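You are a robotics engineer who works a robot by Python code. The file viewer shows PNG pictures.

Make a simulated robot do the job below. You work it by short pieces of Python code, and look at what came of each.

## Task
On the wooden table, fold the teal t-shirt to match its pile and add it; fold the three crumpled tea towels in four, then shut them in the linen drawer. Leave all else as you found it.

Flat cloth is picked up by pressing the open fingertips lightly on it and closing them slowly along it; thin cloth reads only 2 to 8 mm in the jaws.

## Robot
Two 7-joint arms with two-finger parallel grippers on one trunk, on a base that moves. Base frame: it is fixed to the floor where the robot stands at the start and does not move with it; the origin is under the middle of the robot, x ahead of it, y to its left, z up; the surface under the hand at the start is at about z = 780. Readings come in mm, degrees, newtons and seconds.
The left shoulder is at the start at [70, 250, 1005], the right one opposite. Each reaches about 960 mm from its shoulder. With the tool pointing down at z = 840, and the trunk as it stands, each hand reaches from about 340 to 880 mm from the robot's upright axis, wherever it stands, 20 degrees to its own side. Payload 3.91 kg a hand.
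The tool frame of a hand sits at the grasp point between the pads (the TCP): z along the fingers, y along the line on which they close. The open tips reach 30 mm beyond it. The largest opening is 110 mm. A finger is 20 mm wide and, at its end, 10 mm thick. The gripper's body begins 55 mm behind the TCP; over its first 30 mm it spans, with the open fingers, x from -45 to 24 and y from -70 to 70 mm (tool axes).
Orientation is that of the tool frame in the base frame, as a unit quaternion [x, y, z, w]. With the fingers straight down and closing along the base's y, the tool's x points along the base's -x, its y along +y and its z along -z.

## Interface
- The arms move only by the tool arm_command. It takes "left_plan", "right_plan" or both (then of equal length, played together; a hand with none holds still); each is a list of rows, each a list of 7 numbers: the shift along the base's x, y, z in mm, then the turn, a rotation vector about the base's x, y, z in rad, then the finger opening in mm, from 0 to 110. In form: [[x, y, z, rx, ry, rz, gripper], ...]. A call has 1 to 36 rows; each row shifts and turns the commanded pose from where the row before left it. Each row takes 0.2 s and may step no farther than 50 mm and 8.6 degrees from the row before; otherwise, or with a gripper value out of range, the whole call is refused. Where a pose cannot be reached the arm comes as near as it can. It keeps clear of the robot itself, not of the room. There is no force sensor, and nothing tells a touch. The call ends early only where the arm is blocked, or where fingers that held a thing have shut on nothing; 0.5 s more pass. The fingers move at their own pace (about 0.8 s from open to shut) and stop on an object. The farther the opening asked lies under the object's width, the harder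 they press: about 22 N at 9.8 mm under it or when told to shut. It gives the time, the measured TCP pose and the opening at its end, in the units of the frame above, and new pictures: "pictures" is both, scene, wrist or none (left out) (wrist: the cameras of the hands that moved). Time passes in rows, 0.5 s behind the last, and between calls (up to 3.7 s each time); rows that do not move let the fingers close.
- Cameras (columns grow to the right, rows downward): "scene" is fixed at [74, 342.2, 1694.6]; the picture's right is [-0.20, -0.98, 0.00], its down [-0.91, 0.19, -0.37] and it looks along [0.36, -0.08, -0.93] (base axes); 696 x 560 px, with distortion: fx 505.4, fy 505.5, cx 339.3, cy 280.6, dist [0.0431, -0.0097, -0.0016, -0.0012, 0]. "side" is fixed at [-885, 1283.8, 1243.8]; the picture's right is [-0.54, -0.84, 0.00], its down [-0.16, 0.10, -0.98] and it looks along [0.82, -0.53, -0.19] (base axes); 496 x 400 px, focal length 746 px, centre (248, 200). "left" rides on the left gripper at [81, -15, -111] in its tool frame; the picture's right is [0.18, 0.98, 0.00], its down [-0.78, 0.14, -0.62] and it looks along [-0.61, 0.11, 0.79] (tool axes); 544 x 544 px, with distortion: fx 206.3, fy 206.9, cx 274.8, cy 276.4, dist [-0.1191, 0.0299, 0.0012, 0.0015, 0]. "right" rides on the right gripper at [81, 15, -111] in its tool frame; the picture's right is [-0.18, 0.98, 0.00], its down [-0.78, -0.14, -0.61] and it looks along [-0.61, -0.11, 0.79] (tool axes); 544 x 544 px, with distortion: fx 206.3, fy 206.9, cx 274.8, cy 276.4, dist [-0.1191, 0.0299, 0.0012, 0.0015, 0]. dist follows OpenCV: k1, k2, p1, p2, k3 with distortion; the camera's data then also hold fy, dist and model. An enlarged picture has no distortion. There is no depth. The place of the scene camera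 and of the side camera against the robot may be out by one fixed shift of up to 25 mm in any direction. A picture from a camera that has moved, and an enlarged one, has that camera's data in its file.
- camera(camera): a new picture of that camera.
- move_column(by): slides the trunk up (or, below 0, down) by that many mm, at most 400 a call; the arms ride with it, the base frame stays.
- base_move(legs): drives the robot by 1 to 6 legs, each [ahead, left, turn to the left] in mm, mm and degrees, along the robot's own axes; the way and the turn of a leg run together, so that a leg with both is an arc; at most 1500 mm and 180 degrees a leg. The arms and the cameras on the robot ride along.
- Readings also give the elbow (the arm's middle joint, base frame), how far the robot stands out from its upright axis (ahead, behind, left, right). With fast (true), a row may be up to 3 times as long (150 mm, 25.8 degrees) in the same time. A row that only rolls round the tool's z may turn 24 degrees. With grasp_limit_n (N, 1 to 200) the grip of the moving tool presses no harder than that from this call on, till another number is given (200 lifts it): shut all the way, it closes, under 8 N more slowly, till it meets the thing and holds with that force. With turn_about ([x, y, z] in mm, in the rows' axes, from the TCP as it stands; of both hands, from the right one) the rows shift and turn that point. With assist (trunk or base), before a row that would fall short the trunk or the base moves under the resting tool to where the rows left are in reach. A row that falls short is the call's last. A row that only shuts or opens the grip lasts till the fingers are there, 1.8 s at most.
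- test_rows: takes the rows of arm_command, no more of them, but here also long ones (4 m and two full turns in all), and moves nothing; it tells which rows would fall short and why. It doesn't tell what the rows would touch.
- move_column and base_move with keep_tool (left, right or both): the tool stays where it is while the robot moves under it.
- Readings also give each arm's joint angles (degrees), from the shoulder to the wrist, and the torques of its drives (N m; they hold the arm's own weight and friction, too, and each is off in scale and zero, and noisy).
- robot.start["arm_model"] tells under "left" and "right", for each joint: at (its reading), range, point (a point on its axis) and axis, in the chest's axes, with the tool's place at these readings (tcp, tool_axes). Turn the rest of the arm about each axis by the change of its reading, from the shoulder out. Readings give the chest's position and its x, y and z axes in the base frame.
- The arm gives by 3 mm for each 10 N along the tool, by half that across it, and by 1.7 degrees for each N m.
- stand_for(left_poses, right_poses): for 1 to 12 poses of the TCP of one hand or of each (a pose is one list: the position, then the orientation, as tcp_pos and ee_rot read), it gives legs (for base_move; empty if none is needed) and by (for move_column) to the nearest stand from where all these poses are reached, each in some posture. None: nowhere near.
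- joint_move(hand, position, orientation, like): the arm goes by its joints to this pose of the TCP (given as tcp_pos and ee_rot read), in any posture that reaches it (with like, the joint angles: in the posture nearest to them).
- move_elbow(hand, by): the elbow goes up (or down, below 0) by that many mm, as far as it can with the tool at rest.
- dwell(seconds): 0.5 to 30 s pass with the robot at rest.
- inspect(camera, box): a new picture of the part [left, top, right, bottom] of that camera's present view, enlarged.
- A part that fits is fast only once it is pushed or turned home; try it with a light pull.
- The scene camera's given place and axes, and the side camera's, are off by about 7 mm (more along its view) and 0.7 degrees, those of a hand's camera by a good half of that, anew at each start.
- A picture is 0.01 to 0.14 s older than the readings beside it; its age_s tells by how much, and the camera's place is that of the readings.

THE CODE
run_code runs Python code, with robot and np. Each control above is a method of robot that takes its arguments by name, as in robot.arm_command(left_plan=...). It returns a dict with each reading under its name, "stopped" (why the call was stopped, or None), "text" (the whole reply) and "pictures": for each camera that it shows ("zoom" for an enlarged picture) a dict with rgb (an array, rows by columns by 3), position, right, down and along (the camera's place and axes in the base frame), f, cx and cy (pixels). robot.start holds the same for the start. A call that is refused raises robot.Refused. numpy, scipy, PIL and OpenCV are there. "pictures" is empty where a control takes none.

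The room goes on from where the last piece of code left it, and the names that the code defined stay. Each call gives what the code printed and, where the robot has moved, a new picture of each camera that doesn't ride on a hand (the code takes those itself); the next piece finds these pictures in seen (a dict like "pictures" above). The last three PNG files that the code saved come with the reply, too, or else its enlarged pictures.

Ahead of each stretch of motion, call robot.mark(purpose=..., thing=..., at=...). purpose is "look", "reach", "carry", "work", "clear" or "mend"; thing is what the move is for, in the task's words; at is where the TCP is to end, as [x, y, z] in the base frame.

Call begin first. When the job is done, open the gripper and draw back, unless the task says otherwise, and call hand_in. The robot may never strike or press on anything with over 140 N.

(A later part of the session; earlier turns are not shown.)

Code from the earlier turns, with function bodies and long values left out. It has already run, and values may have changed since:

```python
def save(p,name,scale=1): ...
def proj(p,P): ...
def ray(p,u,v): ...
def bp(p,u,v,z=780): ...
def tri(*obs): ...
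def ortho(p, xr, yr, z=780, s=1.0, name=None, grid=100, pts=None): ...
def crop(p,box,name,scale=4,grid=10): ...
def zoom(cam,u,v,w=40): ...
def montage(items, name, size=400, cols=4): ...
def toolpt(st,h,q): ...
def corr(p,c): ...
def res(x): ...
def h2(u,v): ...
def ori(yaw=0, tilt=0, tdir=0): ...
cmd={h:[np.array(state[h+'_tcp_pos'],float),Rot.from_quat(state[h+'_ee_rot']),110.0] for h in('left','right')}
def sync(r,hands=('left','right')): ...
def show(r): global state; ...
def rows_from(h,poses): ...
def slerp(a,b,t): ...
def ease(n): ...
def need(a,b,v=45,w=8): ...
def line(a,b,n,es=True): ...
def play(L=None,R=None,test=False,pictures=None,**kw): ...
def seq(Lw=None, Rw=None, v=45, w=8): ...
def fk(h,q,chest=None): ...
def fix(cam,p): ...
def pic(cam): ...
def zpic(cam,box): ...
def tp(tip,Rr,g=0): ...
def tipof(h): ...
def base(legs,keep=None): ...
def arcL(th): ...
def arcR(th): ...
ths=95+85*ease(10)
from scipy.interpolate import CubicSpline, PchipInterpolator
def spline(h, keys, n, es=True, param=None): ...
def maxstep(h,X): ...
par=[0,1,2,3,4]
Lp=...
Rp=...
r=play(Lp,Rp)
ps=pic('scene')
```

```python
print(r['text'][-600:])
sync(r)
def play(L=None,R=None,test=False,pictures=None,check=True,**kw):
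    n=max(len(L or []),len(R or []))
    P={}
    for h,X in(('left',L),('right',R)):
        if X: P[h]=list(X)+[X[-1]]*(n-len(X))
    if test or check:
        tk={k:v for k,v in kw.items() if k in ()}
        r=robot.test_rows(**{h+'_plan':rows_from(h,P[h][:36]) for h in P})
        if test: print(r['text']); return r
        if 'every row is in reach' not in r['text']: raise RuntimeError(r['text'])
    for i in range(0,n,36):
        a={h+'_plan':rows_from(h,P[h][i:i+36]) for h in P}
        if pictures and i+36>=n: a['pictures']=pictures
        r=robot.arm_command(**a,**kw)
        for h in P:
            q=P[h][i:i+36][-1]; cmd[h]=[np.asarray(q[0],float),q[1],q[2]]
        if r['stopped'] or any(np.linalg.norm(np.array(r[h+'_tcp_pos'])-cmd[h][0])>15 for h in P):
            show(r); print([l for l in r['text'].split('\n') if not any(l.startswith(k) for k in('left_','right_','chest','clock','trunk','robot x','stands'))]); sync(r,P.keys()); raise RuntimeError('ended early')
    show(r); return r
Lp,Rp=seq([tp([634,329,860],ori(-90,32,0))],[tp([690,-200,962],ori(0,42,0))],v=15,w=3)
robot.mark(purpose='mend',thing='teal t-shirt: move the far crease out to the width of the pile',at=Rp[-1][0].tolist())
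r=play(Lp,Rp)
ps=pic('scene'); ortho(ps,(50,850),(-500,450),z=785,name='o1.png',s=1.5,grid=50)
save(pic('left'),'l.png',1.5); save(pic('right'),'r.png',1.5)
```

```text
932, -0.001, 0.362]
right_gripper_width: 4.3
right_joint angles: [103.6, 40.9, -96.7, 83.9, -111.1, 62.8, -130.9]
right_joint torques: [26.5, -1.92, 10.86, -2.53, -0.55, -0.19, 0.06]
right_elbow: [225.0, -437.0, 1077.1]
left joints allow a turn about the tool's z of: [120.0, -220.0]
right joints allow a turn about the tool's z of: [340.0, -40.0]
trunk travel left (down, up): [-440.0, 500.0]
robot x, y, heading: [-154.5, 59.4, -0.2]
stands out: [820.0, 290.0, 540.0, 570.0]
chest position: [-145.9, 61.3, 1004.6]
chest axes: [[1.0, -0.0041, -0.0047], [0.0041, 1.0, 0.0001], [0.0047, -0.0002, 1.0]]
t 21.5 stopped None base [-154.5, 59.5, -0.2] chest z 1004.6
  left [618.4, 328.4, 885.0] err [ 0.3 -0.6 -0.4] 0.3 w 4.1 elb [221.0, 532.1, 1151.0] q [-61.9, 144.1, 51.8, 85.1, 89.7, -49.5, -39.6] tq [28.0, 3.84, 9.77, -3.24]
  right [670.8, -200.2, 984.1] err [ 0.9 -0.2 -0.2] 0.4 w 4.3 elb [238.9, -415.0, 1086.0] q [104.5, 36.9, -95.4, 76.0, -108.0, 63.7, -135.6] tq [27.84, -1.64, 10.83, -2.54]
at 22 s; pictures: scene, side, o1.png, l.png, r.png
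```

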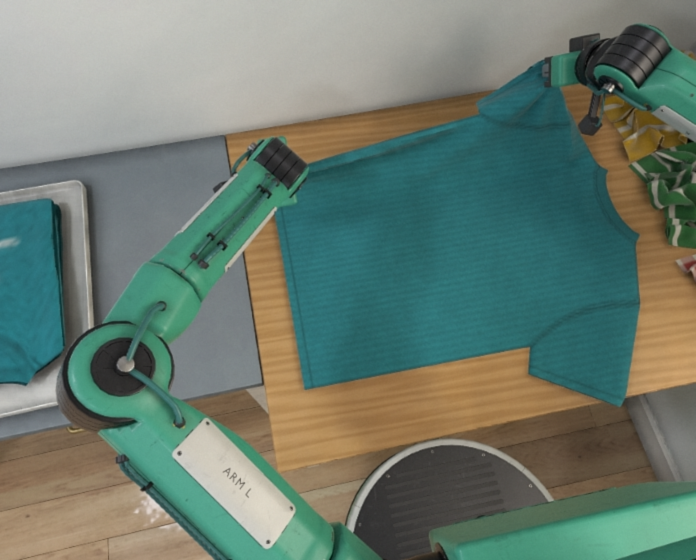

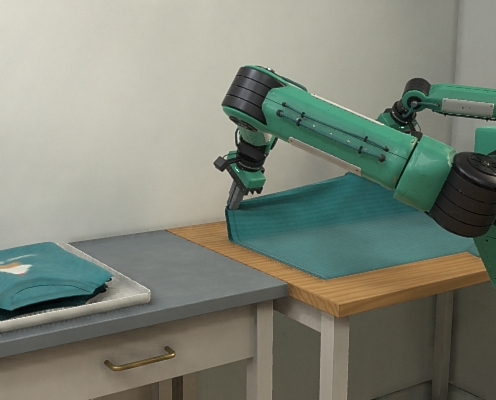

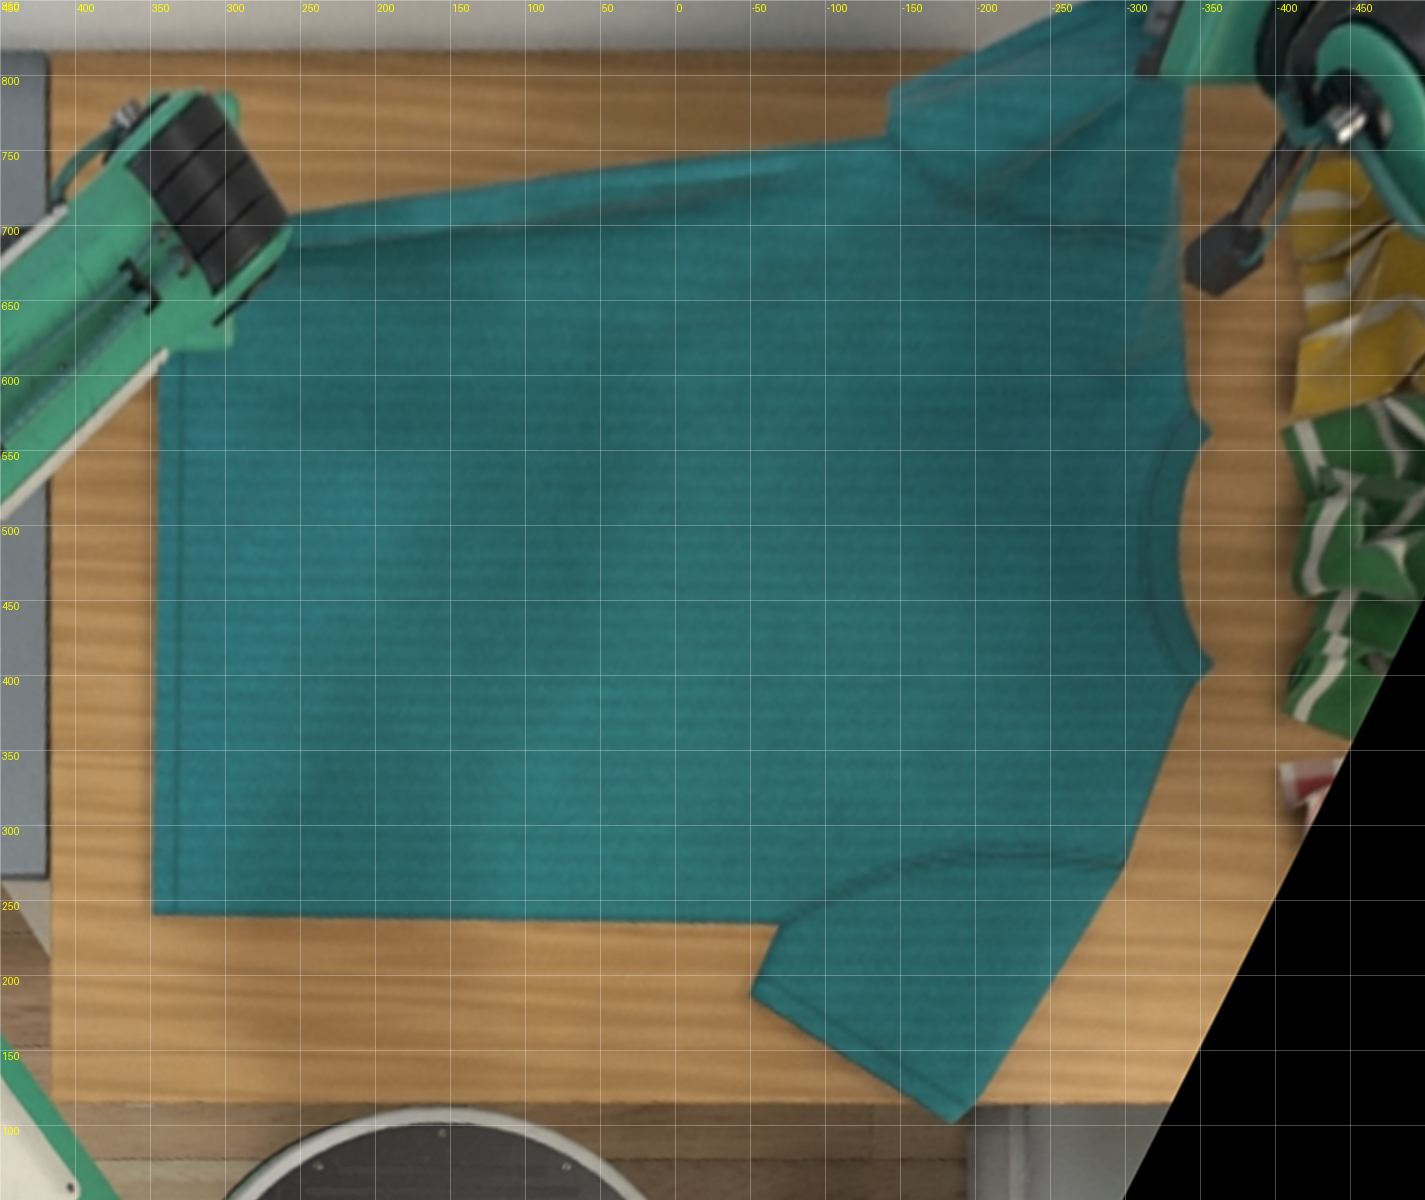

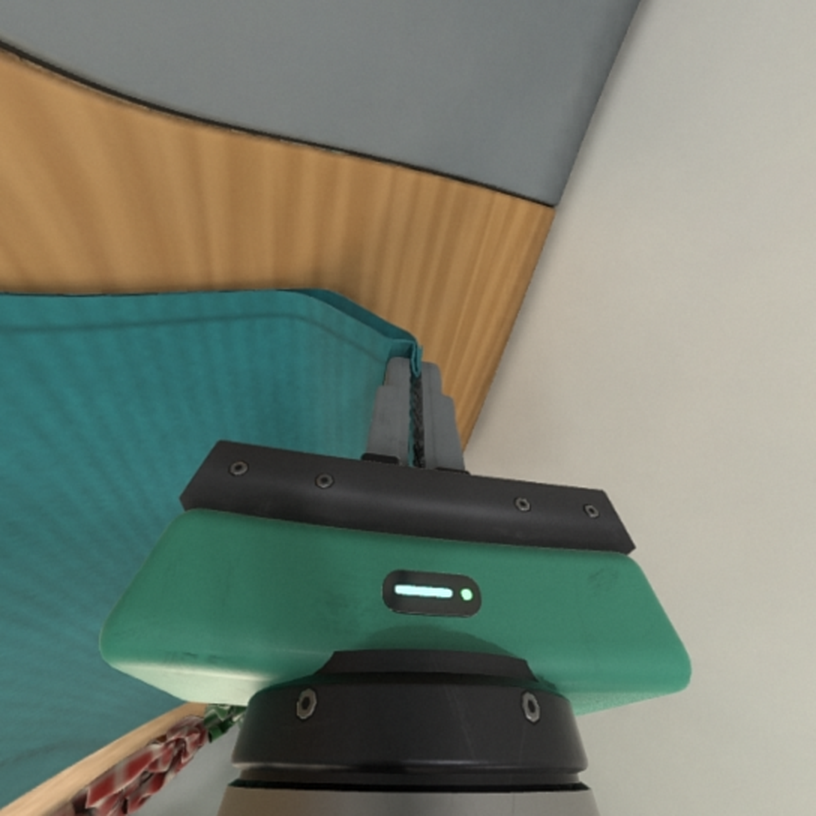

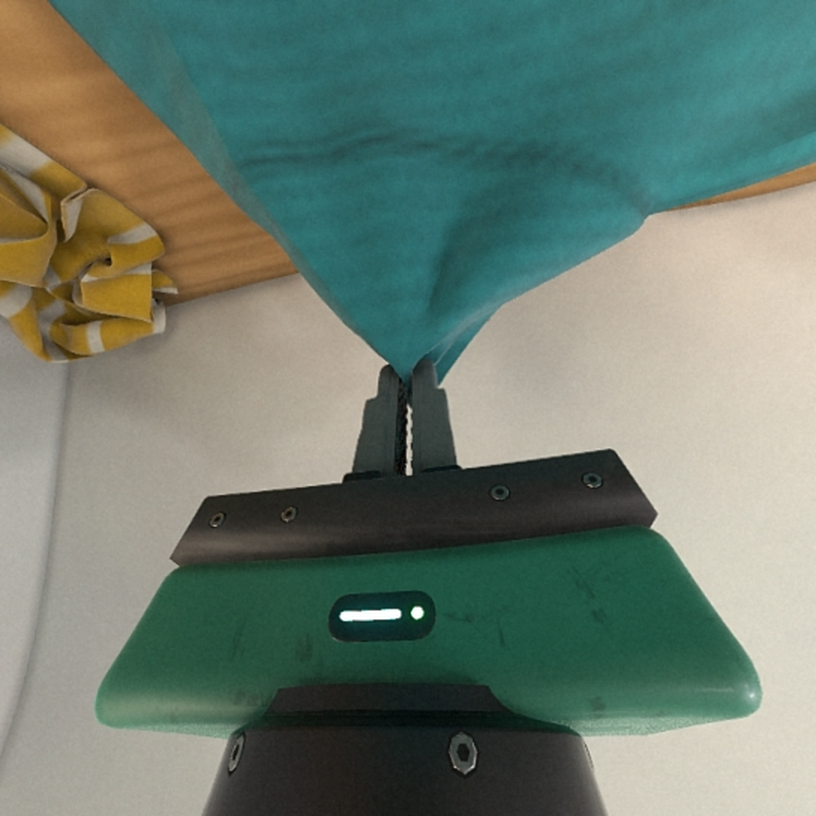

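```python
par=[0,0.7,1.6,3]
Lp=spline('left',[tp([640,330,838],ori(-90,34,0)),tp([614,331,828],ori(-90,37,0)),tp([579,331,797],ori(-90,40,0))],14,param=par)
Rp=spline('right',[tp([682,-200,922],ori(0,44,0)),tp([600,-199,905],ori(0,48,0)),tp([507,-197,808],ori(0,52,0))],14,param=par)
robot.mark(purpose='work',thing='teal t-shirt: fold the far side in',at=Rp[-1][0].tolist())
r=play(Lp,Rp)
ps=pic('scene'); ortho(ps,(50,850),(-500,450),z=785,name='o1.png',s=1.5,grid=50)
```

```text
t 25.2 stopped None base [-154.5, 59.5, -0.2] chest z 1004.3
  left [559.8, 330.5, 820.3] err [ 0.1 -0.5  0.3] 0.2 w 4.1 elb [200.1, 567.9, 1132.1] q [-62.8, 137.9, 46.3, 102.2, 61.3, -43.1, -13.1] tq [24.63, 3.72, 10.77, -2.44]
  right [484.1, -197.6, 826.7] err [ 0.7 -0.6  0.2] 0.5 w 4.3 elb [151.0, -515.0, 1009.0] q [92.1, 57.1, -102.1, 120.6, -146.5, 63.3, -98.7] tq [18.53, 0.11, 9.72, -0.78]
at 25 s; pictures: scene, side, o1.png
```

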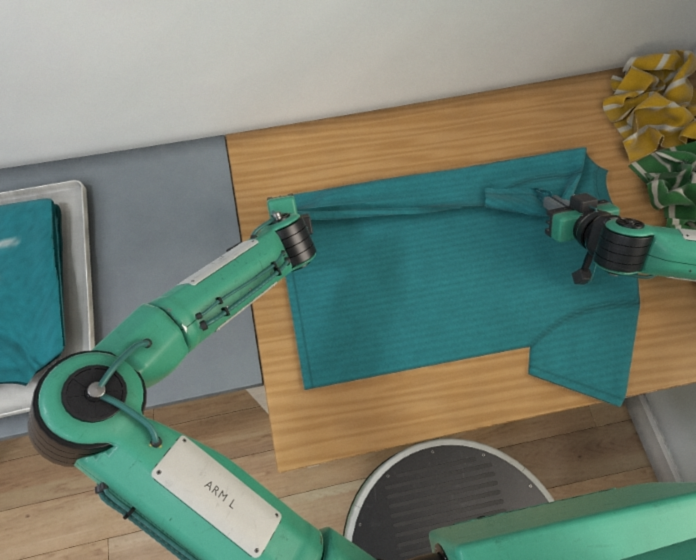

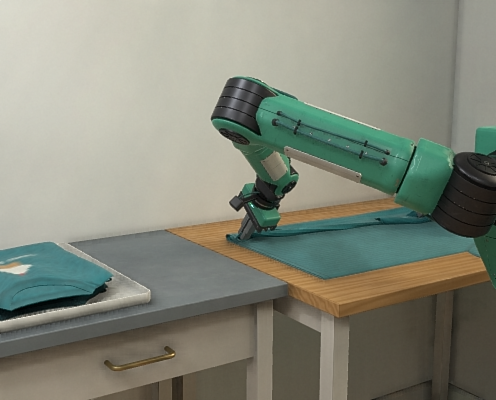

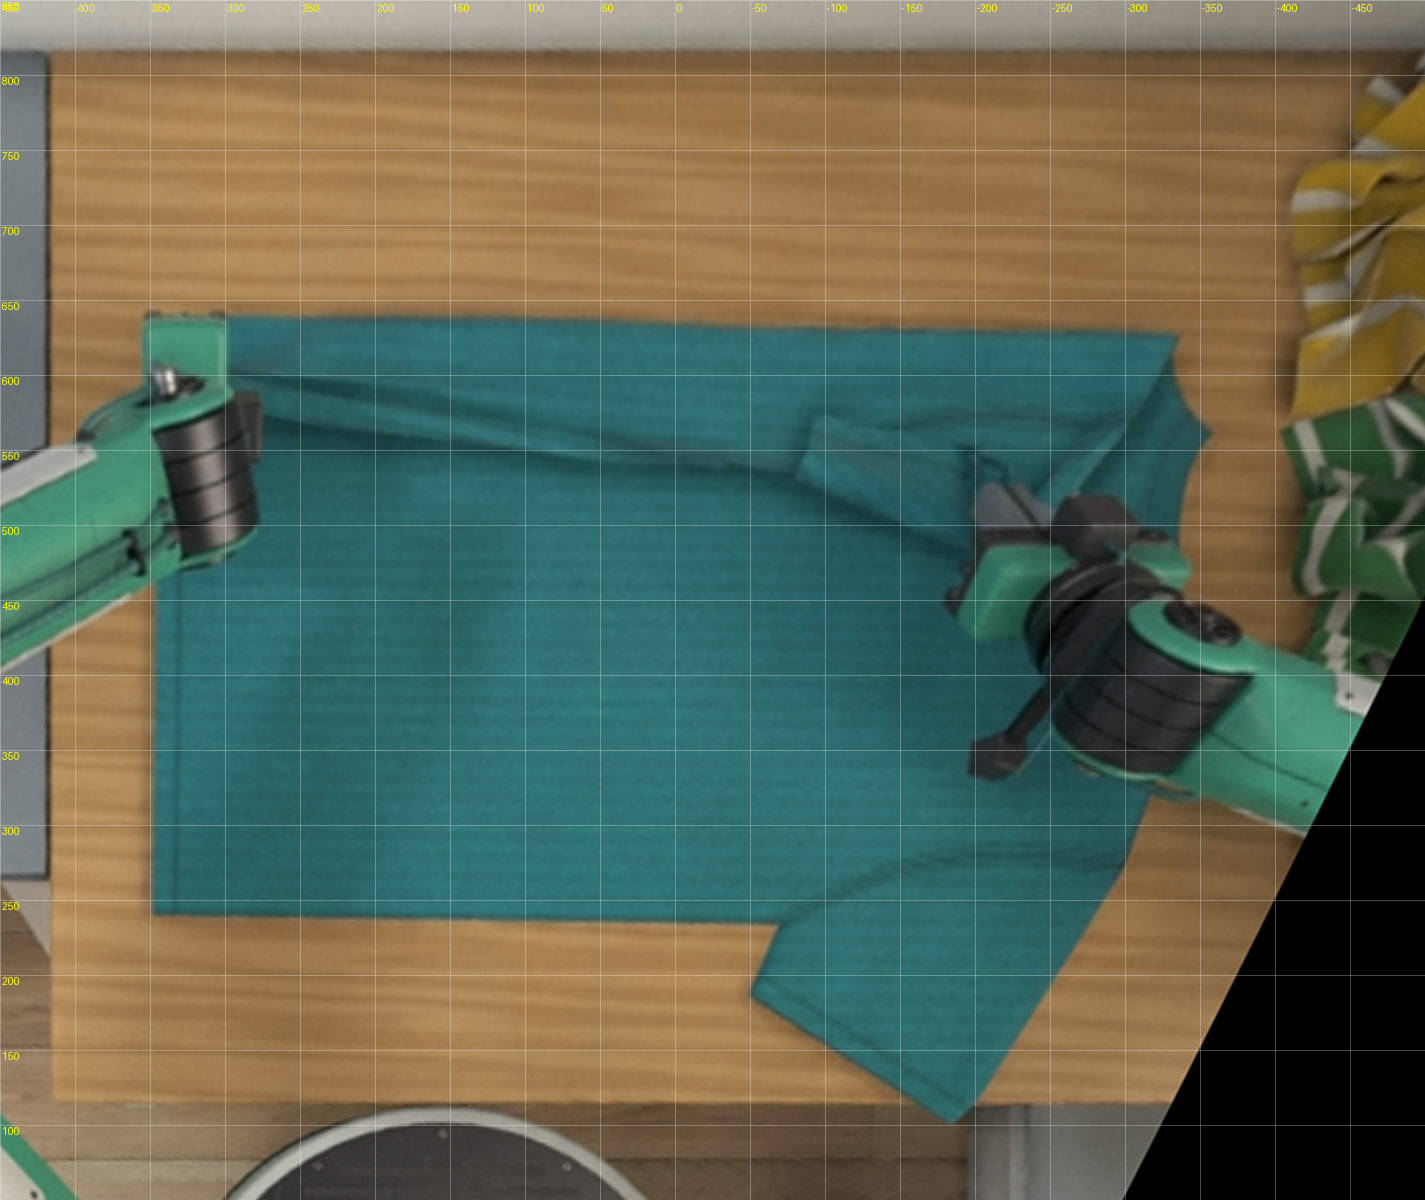

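```python
robot.mark(purpose='clear',thing='teal t-shirt: let go of the far side',at=[400,-197,900])
oL=ori(-90,40,0); oR=ori(0,52,0)
Lp=[tp([567,331,797],oL,0),tp([567,331,801],oL,14),tp([565,331,806],oL,28),tp([548,331,808],oL,30),tp([525,331,812],oL,30),tp([500,331,822],ori(-90,36,0),32),tp([470,331,842],ori(-90,30,0),36),tp([440,331,862],ori(-90,23,0),40),tp([415,331,872],ori(-90,16,0),44)]
Rp=[tp([500,-197,808],oR,0),tp([500,-197,808],oR,18),tp([500,-197,808],oR,36),tp([490,-197,816],oR,44),tp([472,-197,830],ori(0,47,0),44),tp([450,-197,845],ori(0,40,0),44),tp([425,-197,860],ori(0,33,0),44),tp([400,-197,872],ori(0,26,0),44),tp([380,-197,880],ori(0,19,0),44)]
r=play(Lp,Rp)
ps=pic('scene'); ortho(ps,(50,850),(-500,450),z=785,name='o1.png',s=1.5,grid=50)
save(pic('left'),'l.png',1.5); save(pic('right'),'r.png',1.5)
```

```text
t 27.4 stopped None base [-154.5, 59.5, -0.2] chest z 1003.2
  left [406.3, 330.4, 900.7] err [-0.4 -0.6 -0.1] 0.3 w 44.2 elb [122.8, 606.0, 1184.0] q [-45.2, 130.3, 47.1, 116.9, 97.9, -64.3, -31.4] tq [19.35, 7.32, 10.3, -2.98]
  right [370.8, -198.0, 908.1] err [ 0.6 -1.  -0.3] 0.3 w 44.2 elb [127.9, -523.9, 1070.1] q [108.1, 59.3, -96.6, 124.3, -94.8, 83.8, -114.8] tq [17.1, -3.54, 9.46, -2.82]
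at 27 s; pictures: scene, side, o1.png, l.png, r.png
```

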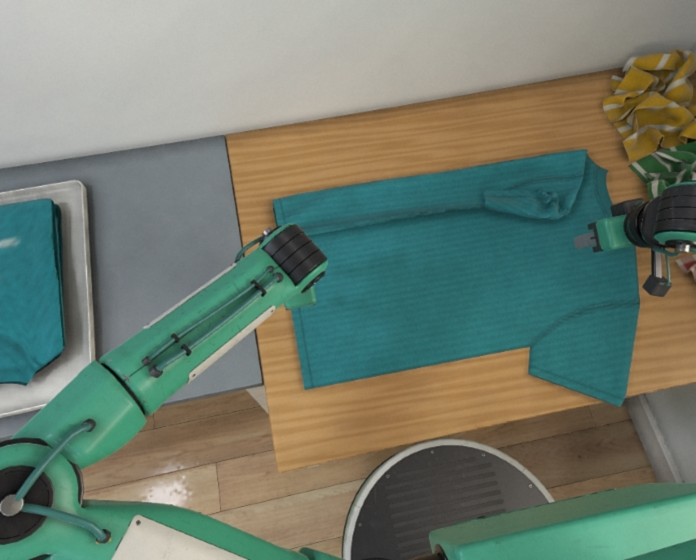

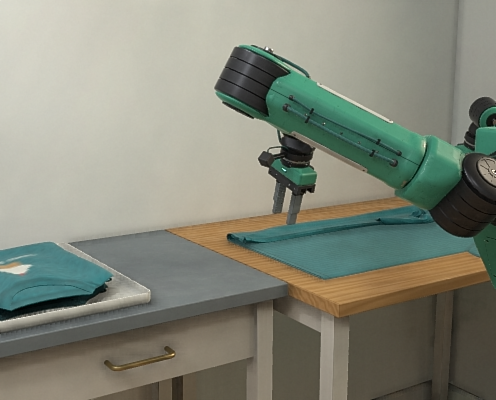

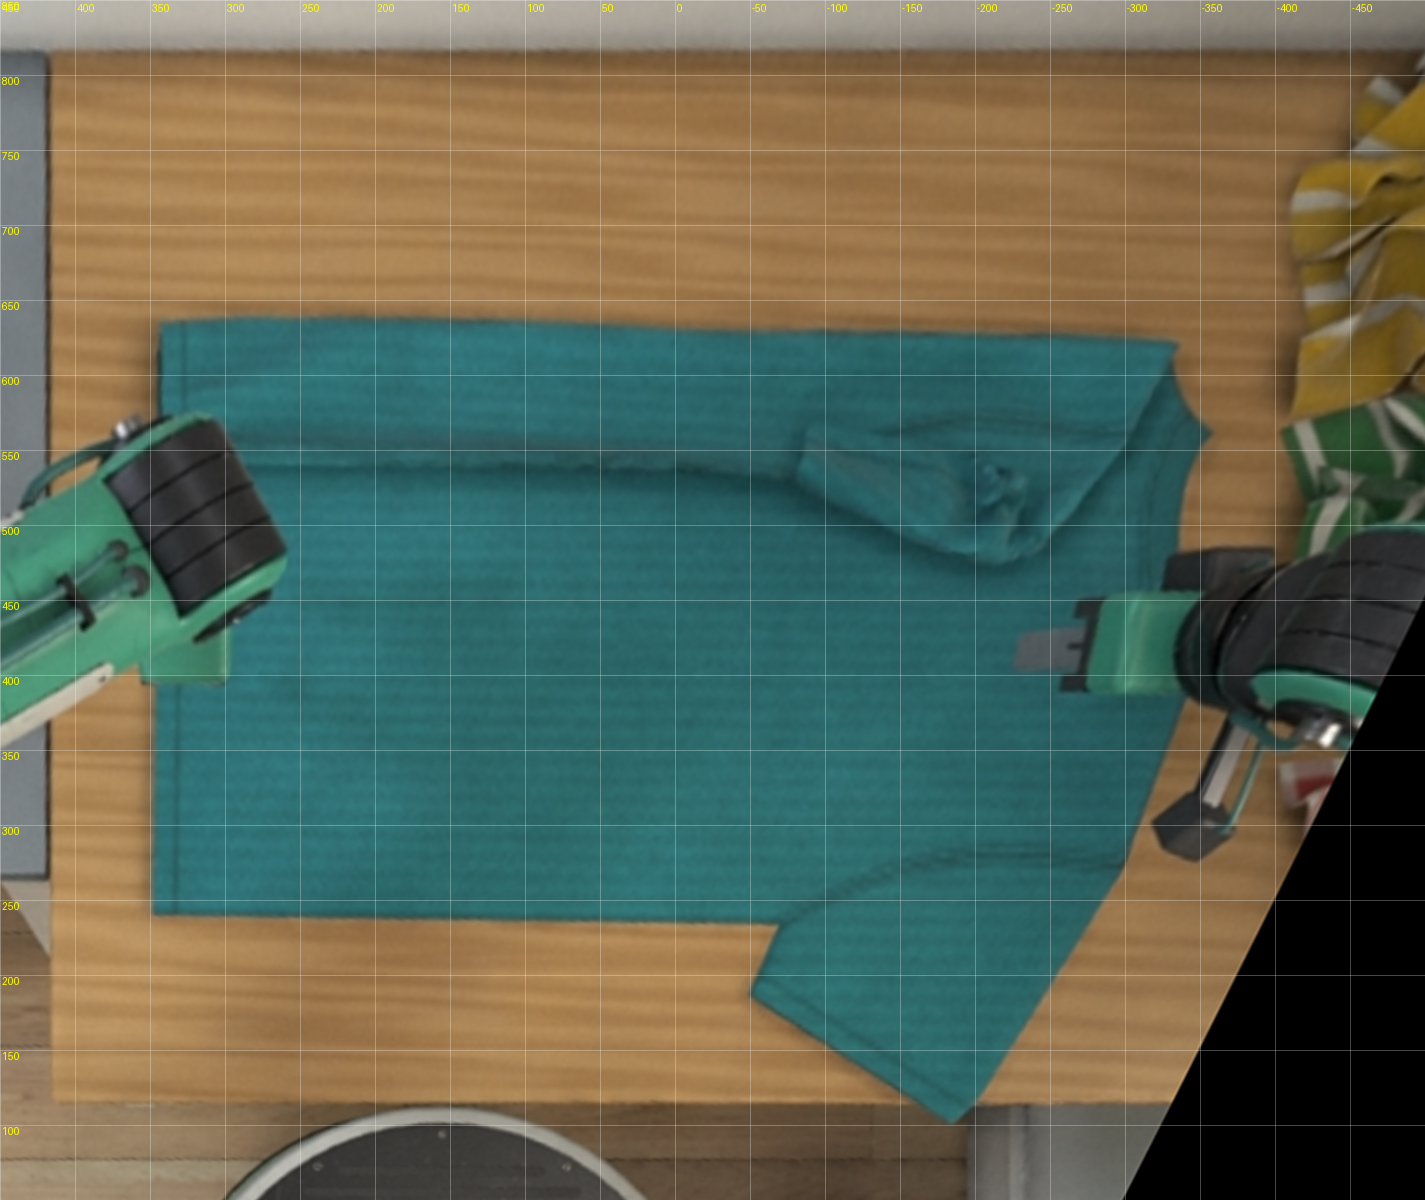

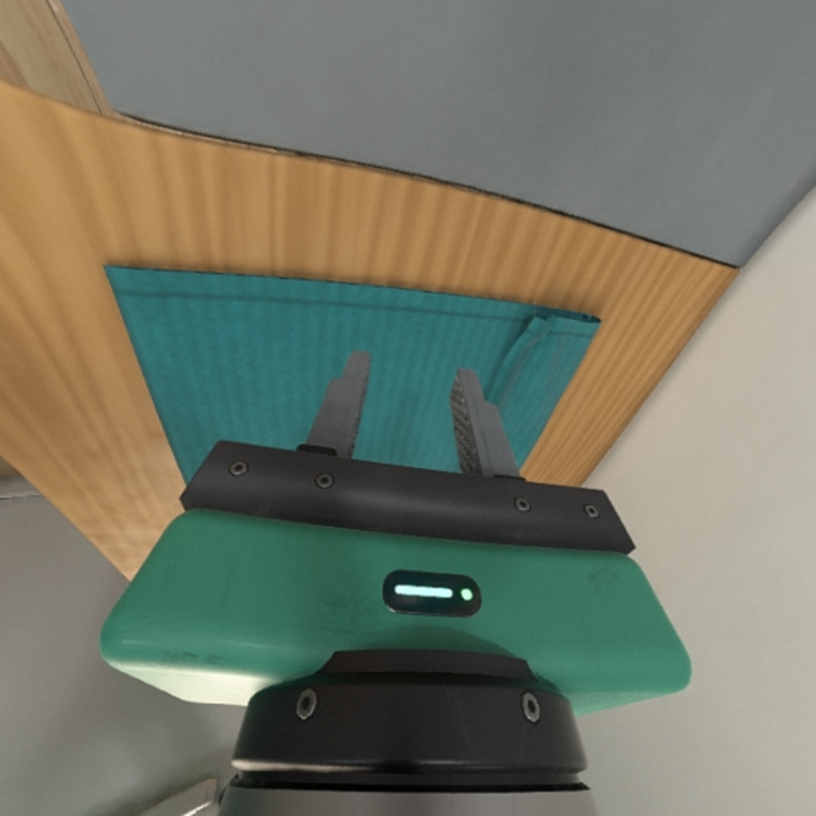

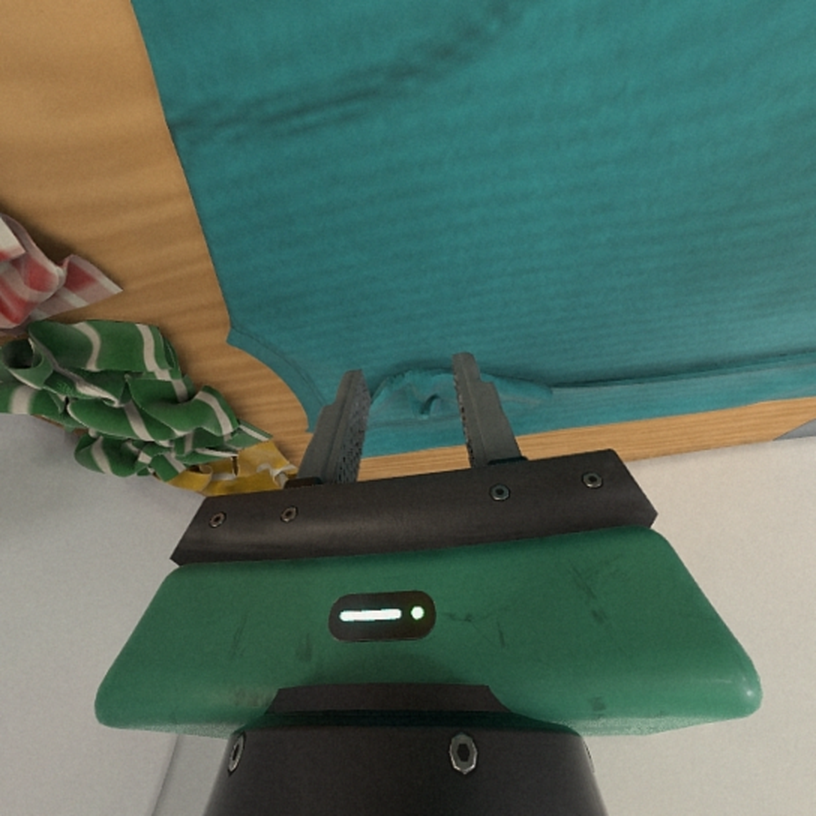

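```python
z1=zpic('scene',[470,150,600,250]); save(z1,'z1.png',1.5)
z2=zpic('right',[220,220,390,310]); save(z2,'z2.png',2)
z3=zpic('side',[340,190,440,250]); save(z3,'z3.png',2)
```

```text
at 27 s; pictures: z1.png, z2.png, z3.png
```

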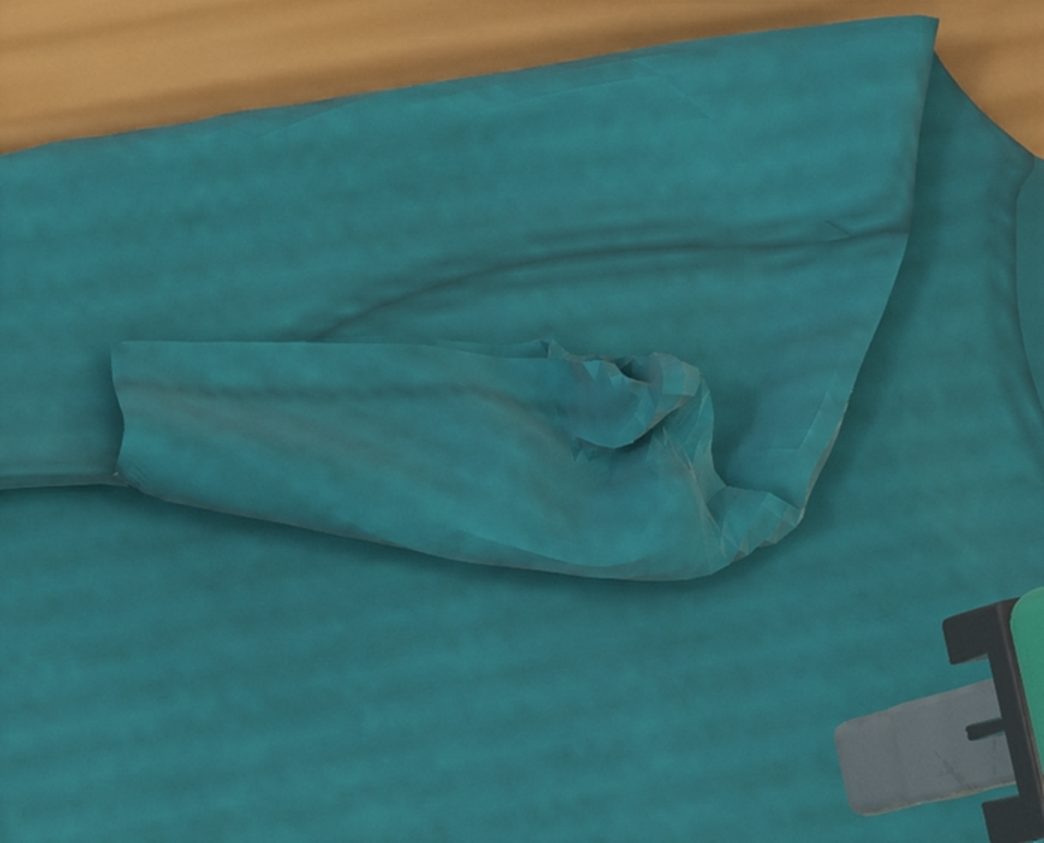

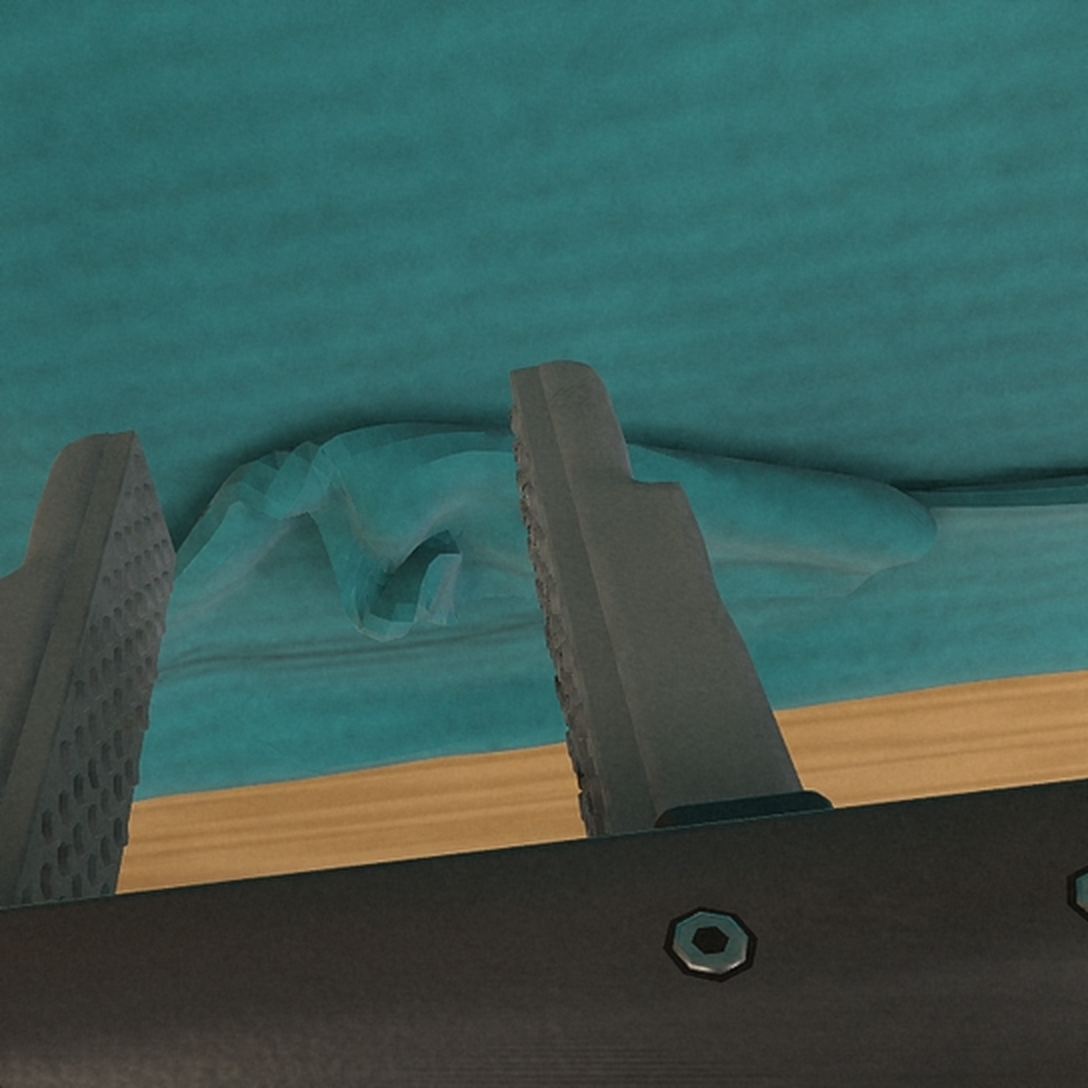

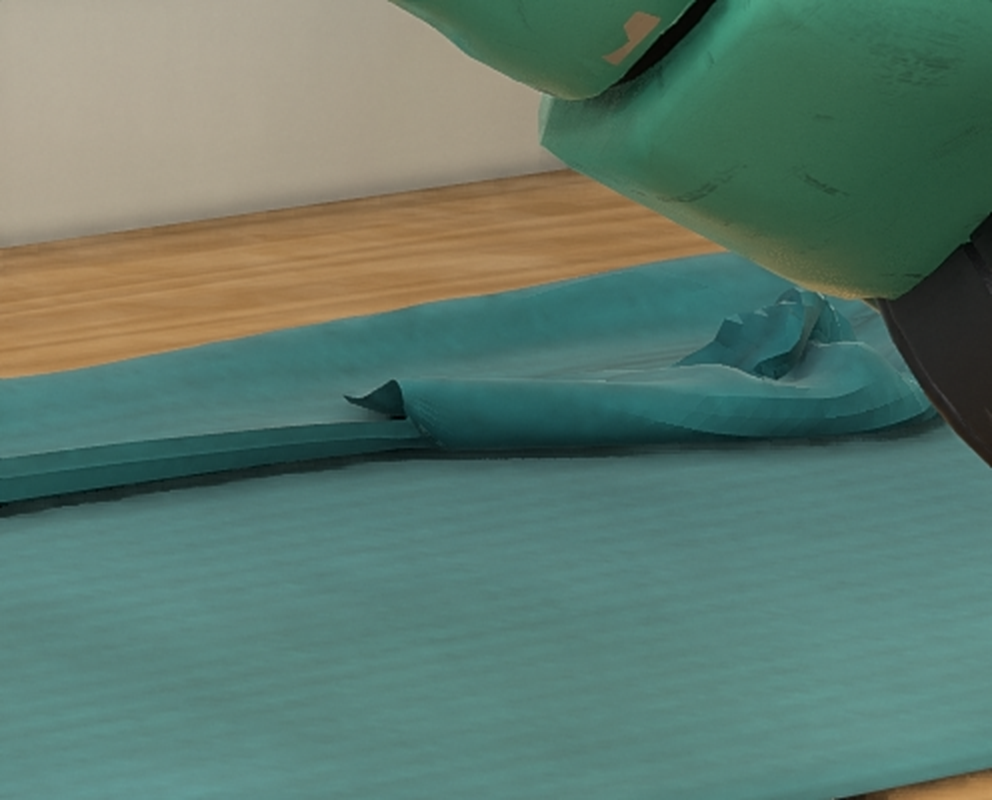

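```python
def hs(u,v,s): return (u+0.5)/s-0.5,(v+0.5)/s-0.5
print(tri((z1,*hs(690,375,1.5)),(z2,*hs(375,632,2)),(z3,*hs(800,290,2))))
print(tri((z1,*hs(550,340,1.5)),(z2,*hs(452,618,2))))
print(tri((z1,*hs(630,447,1.5)),(z2,*hs(452,540,2))))
print('cuff corner',tri((z1,*hs(112,343,1.5)),(z3,*hs(345,397,2))))
print('roll',tri((z1,*hs(700,570,1.5)),(z2,*hs(350,430,2))))
print('armpit',tri((z1,*hs(120,480,1.5)),(z3,*hs(420,430,2))))
```

```text
(array([ 515.563, -209.543,  816.981]), [3.9, 1.8, 3.3])
(array([ 536.727, -190.356,  803.892]), [0.7, 0.7])
(array([ 496.224, -189.698,  812.594]), [3.3, 3.3])
cuff corner (array([565.349, -86.711, 790.848]), [0.9, 0.9])
roll (array([ 469.371, -206.502,  796.3  ]), [0.8, 0.8])
armpit (array([526.435, -76.846, 790.469]), [0.3, 0.3])
at 27 s; pictures: none, as the robot has not moved
```

```python
robot.mark(purpose='mend',thing='teal t-shirt: turn the far sleeve end out flat',at=[516,-200,830])
Rp=spline('right',[tp([500,-200,862],ori(0,0,0),50),tp([517,-200,830],ori(0,-5,0),50),tp([517,-200,799],ori(0,-5,0),50)],9)
Rp+=[tp([517,-200,799],ori(0,-5,0),g) for g in(34,18,0)]
r=play(None,Rp)
save(zpic('right',[170,160,380,340]),'r.png',1.5)
```

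```text
t 35.9 stopped None base [-154.5, 59.5, -0.2] chest z 1004.3
  left [406.9, 330.8, 900.5] err [ 0.2 -0.2 -0.3] 0.1 w 44.2 elb [122.9, 606.0, 1185.0] q [-45.3, 130.3, 47.0, 116.9, 97.9, -64.2, -31.3] tq [19.48, 7.26, 10.08, -3.03]
  right [519.7, -200.1, 828.4] err [ 0.1 -0.1 -0.5] 0.3 w 4.8 elb [238.9, -426.1, 1046.0] q [97.9, 38.8, -100.3, 80.5, -80.1, 89.3, -139.3] tq [26.8, -0.9, 10.43, -1.47]
at 36 s; pictures: scene, side, r.png
```

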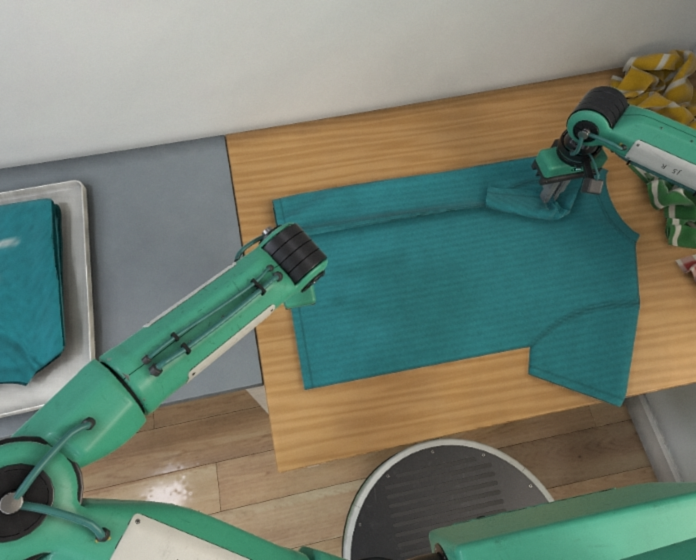

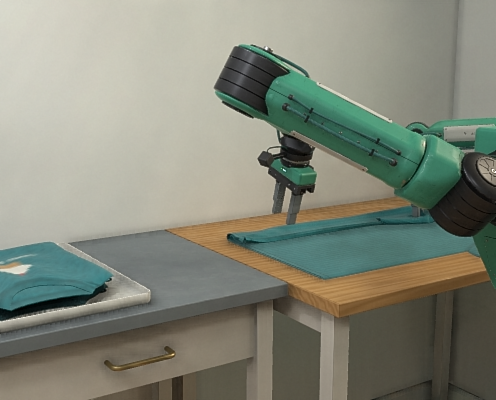

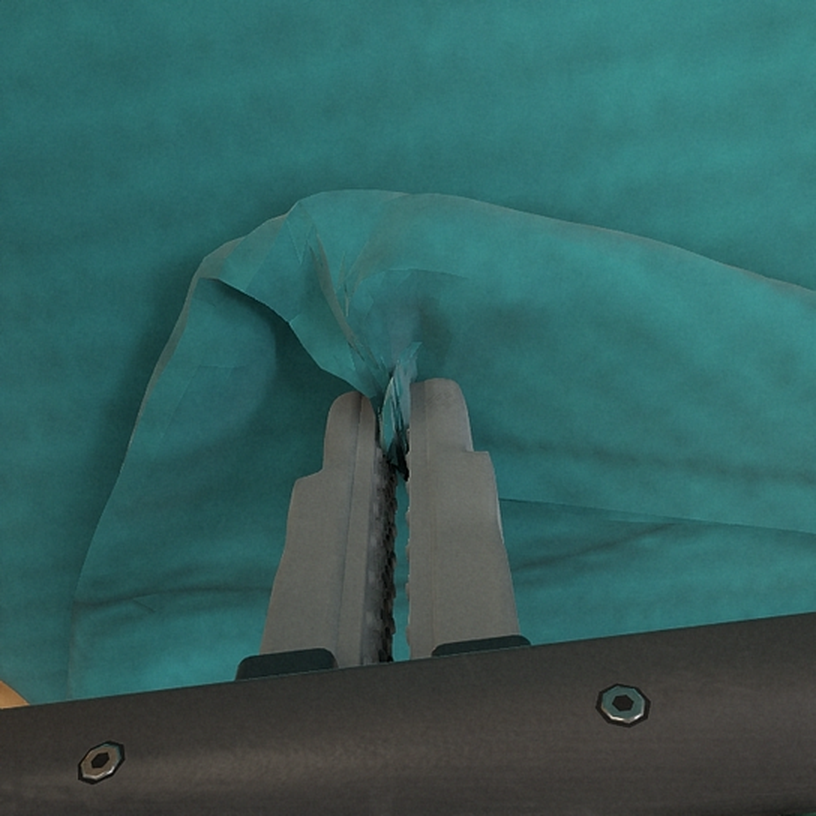

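```python
Rp=spline('right',[tp([500,-198,835],ori(0,8,0)),tp([455,-194,835],ori(0,25,0)),tp([408,-190,802],ori(0,38,0))],9)
r=play(None,Rp)
save(zpic('scene',[470,140,640,270]),'z1.png',1.5)
```

```text
t 38.4 stopped None base [-154.5, 59.5, -0.2] chest z 1004.1
  left [406.9, 330.6, 900.5] err [ 0.2 -0.4 -0.3] 0.1 w 44.2 elb [124.0, 604.9, 1185.0] q [-45.4, 130.4, 47.0, 116.8, 97.9, -64.2, -31.4] tq [19.86, 7.14, 9.99, -2.35]
  right [390.1, -190.5, 825.6] err [ 0.6 -0.5 -0. ] 0.4 w 4.8 elb [128.1, -529.0, 1028.9] q [98.0, 60.8, -104.2, 131.6, -129.5, 71.4, -100.6] tq [15.95, -0.95, 8.84, 0.22]
at 38 s; pictures: scene, side, z1.png
```

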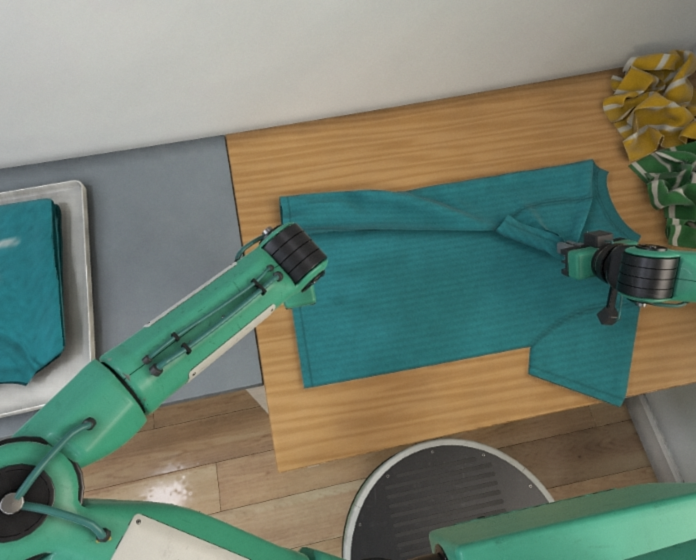

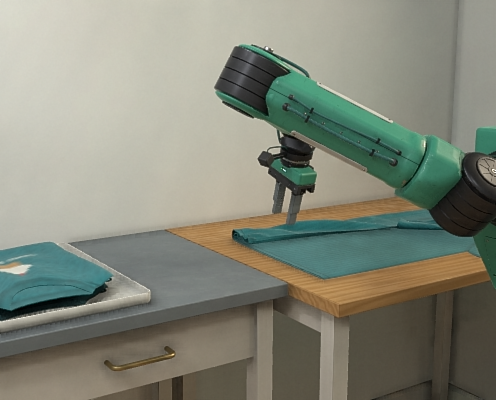

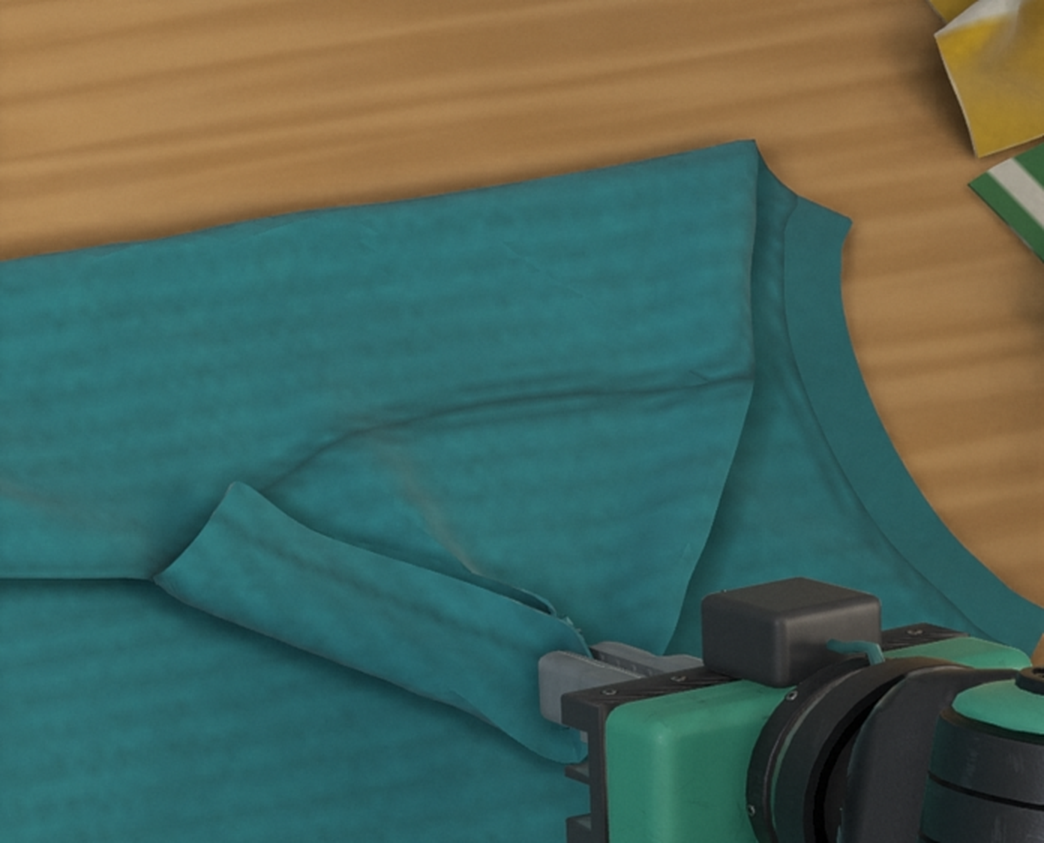

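```python
ps=pic('scene'); ortho(ps,(50,850),(-500,450),z=788,name='o1.png',s=1.5,grid=50)
save(zpic('left',[300,170,430,300]),'l.png',1.5); save(zpic('right',[170,160,420,340]),'r.png',1.5)
```

```text
at 38 s; pictures: o1.png, l.png, r.png
```

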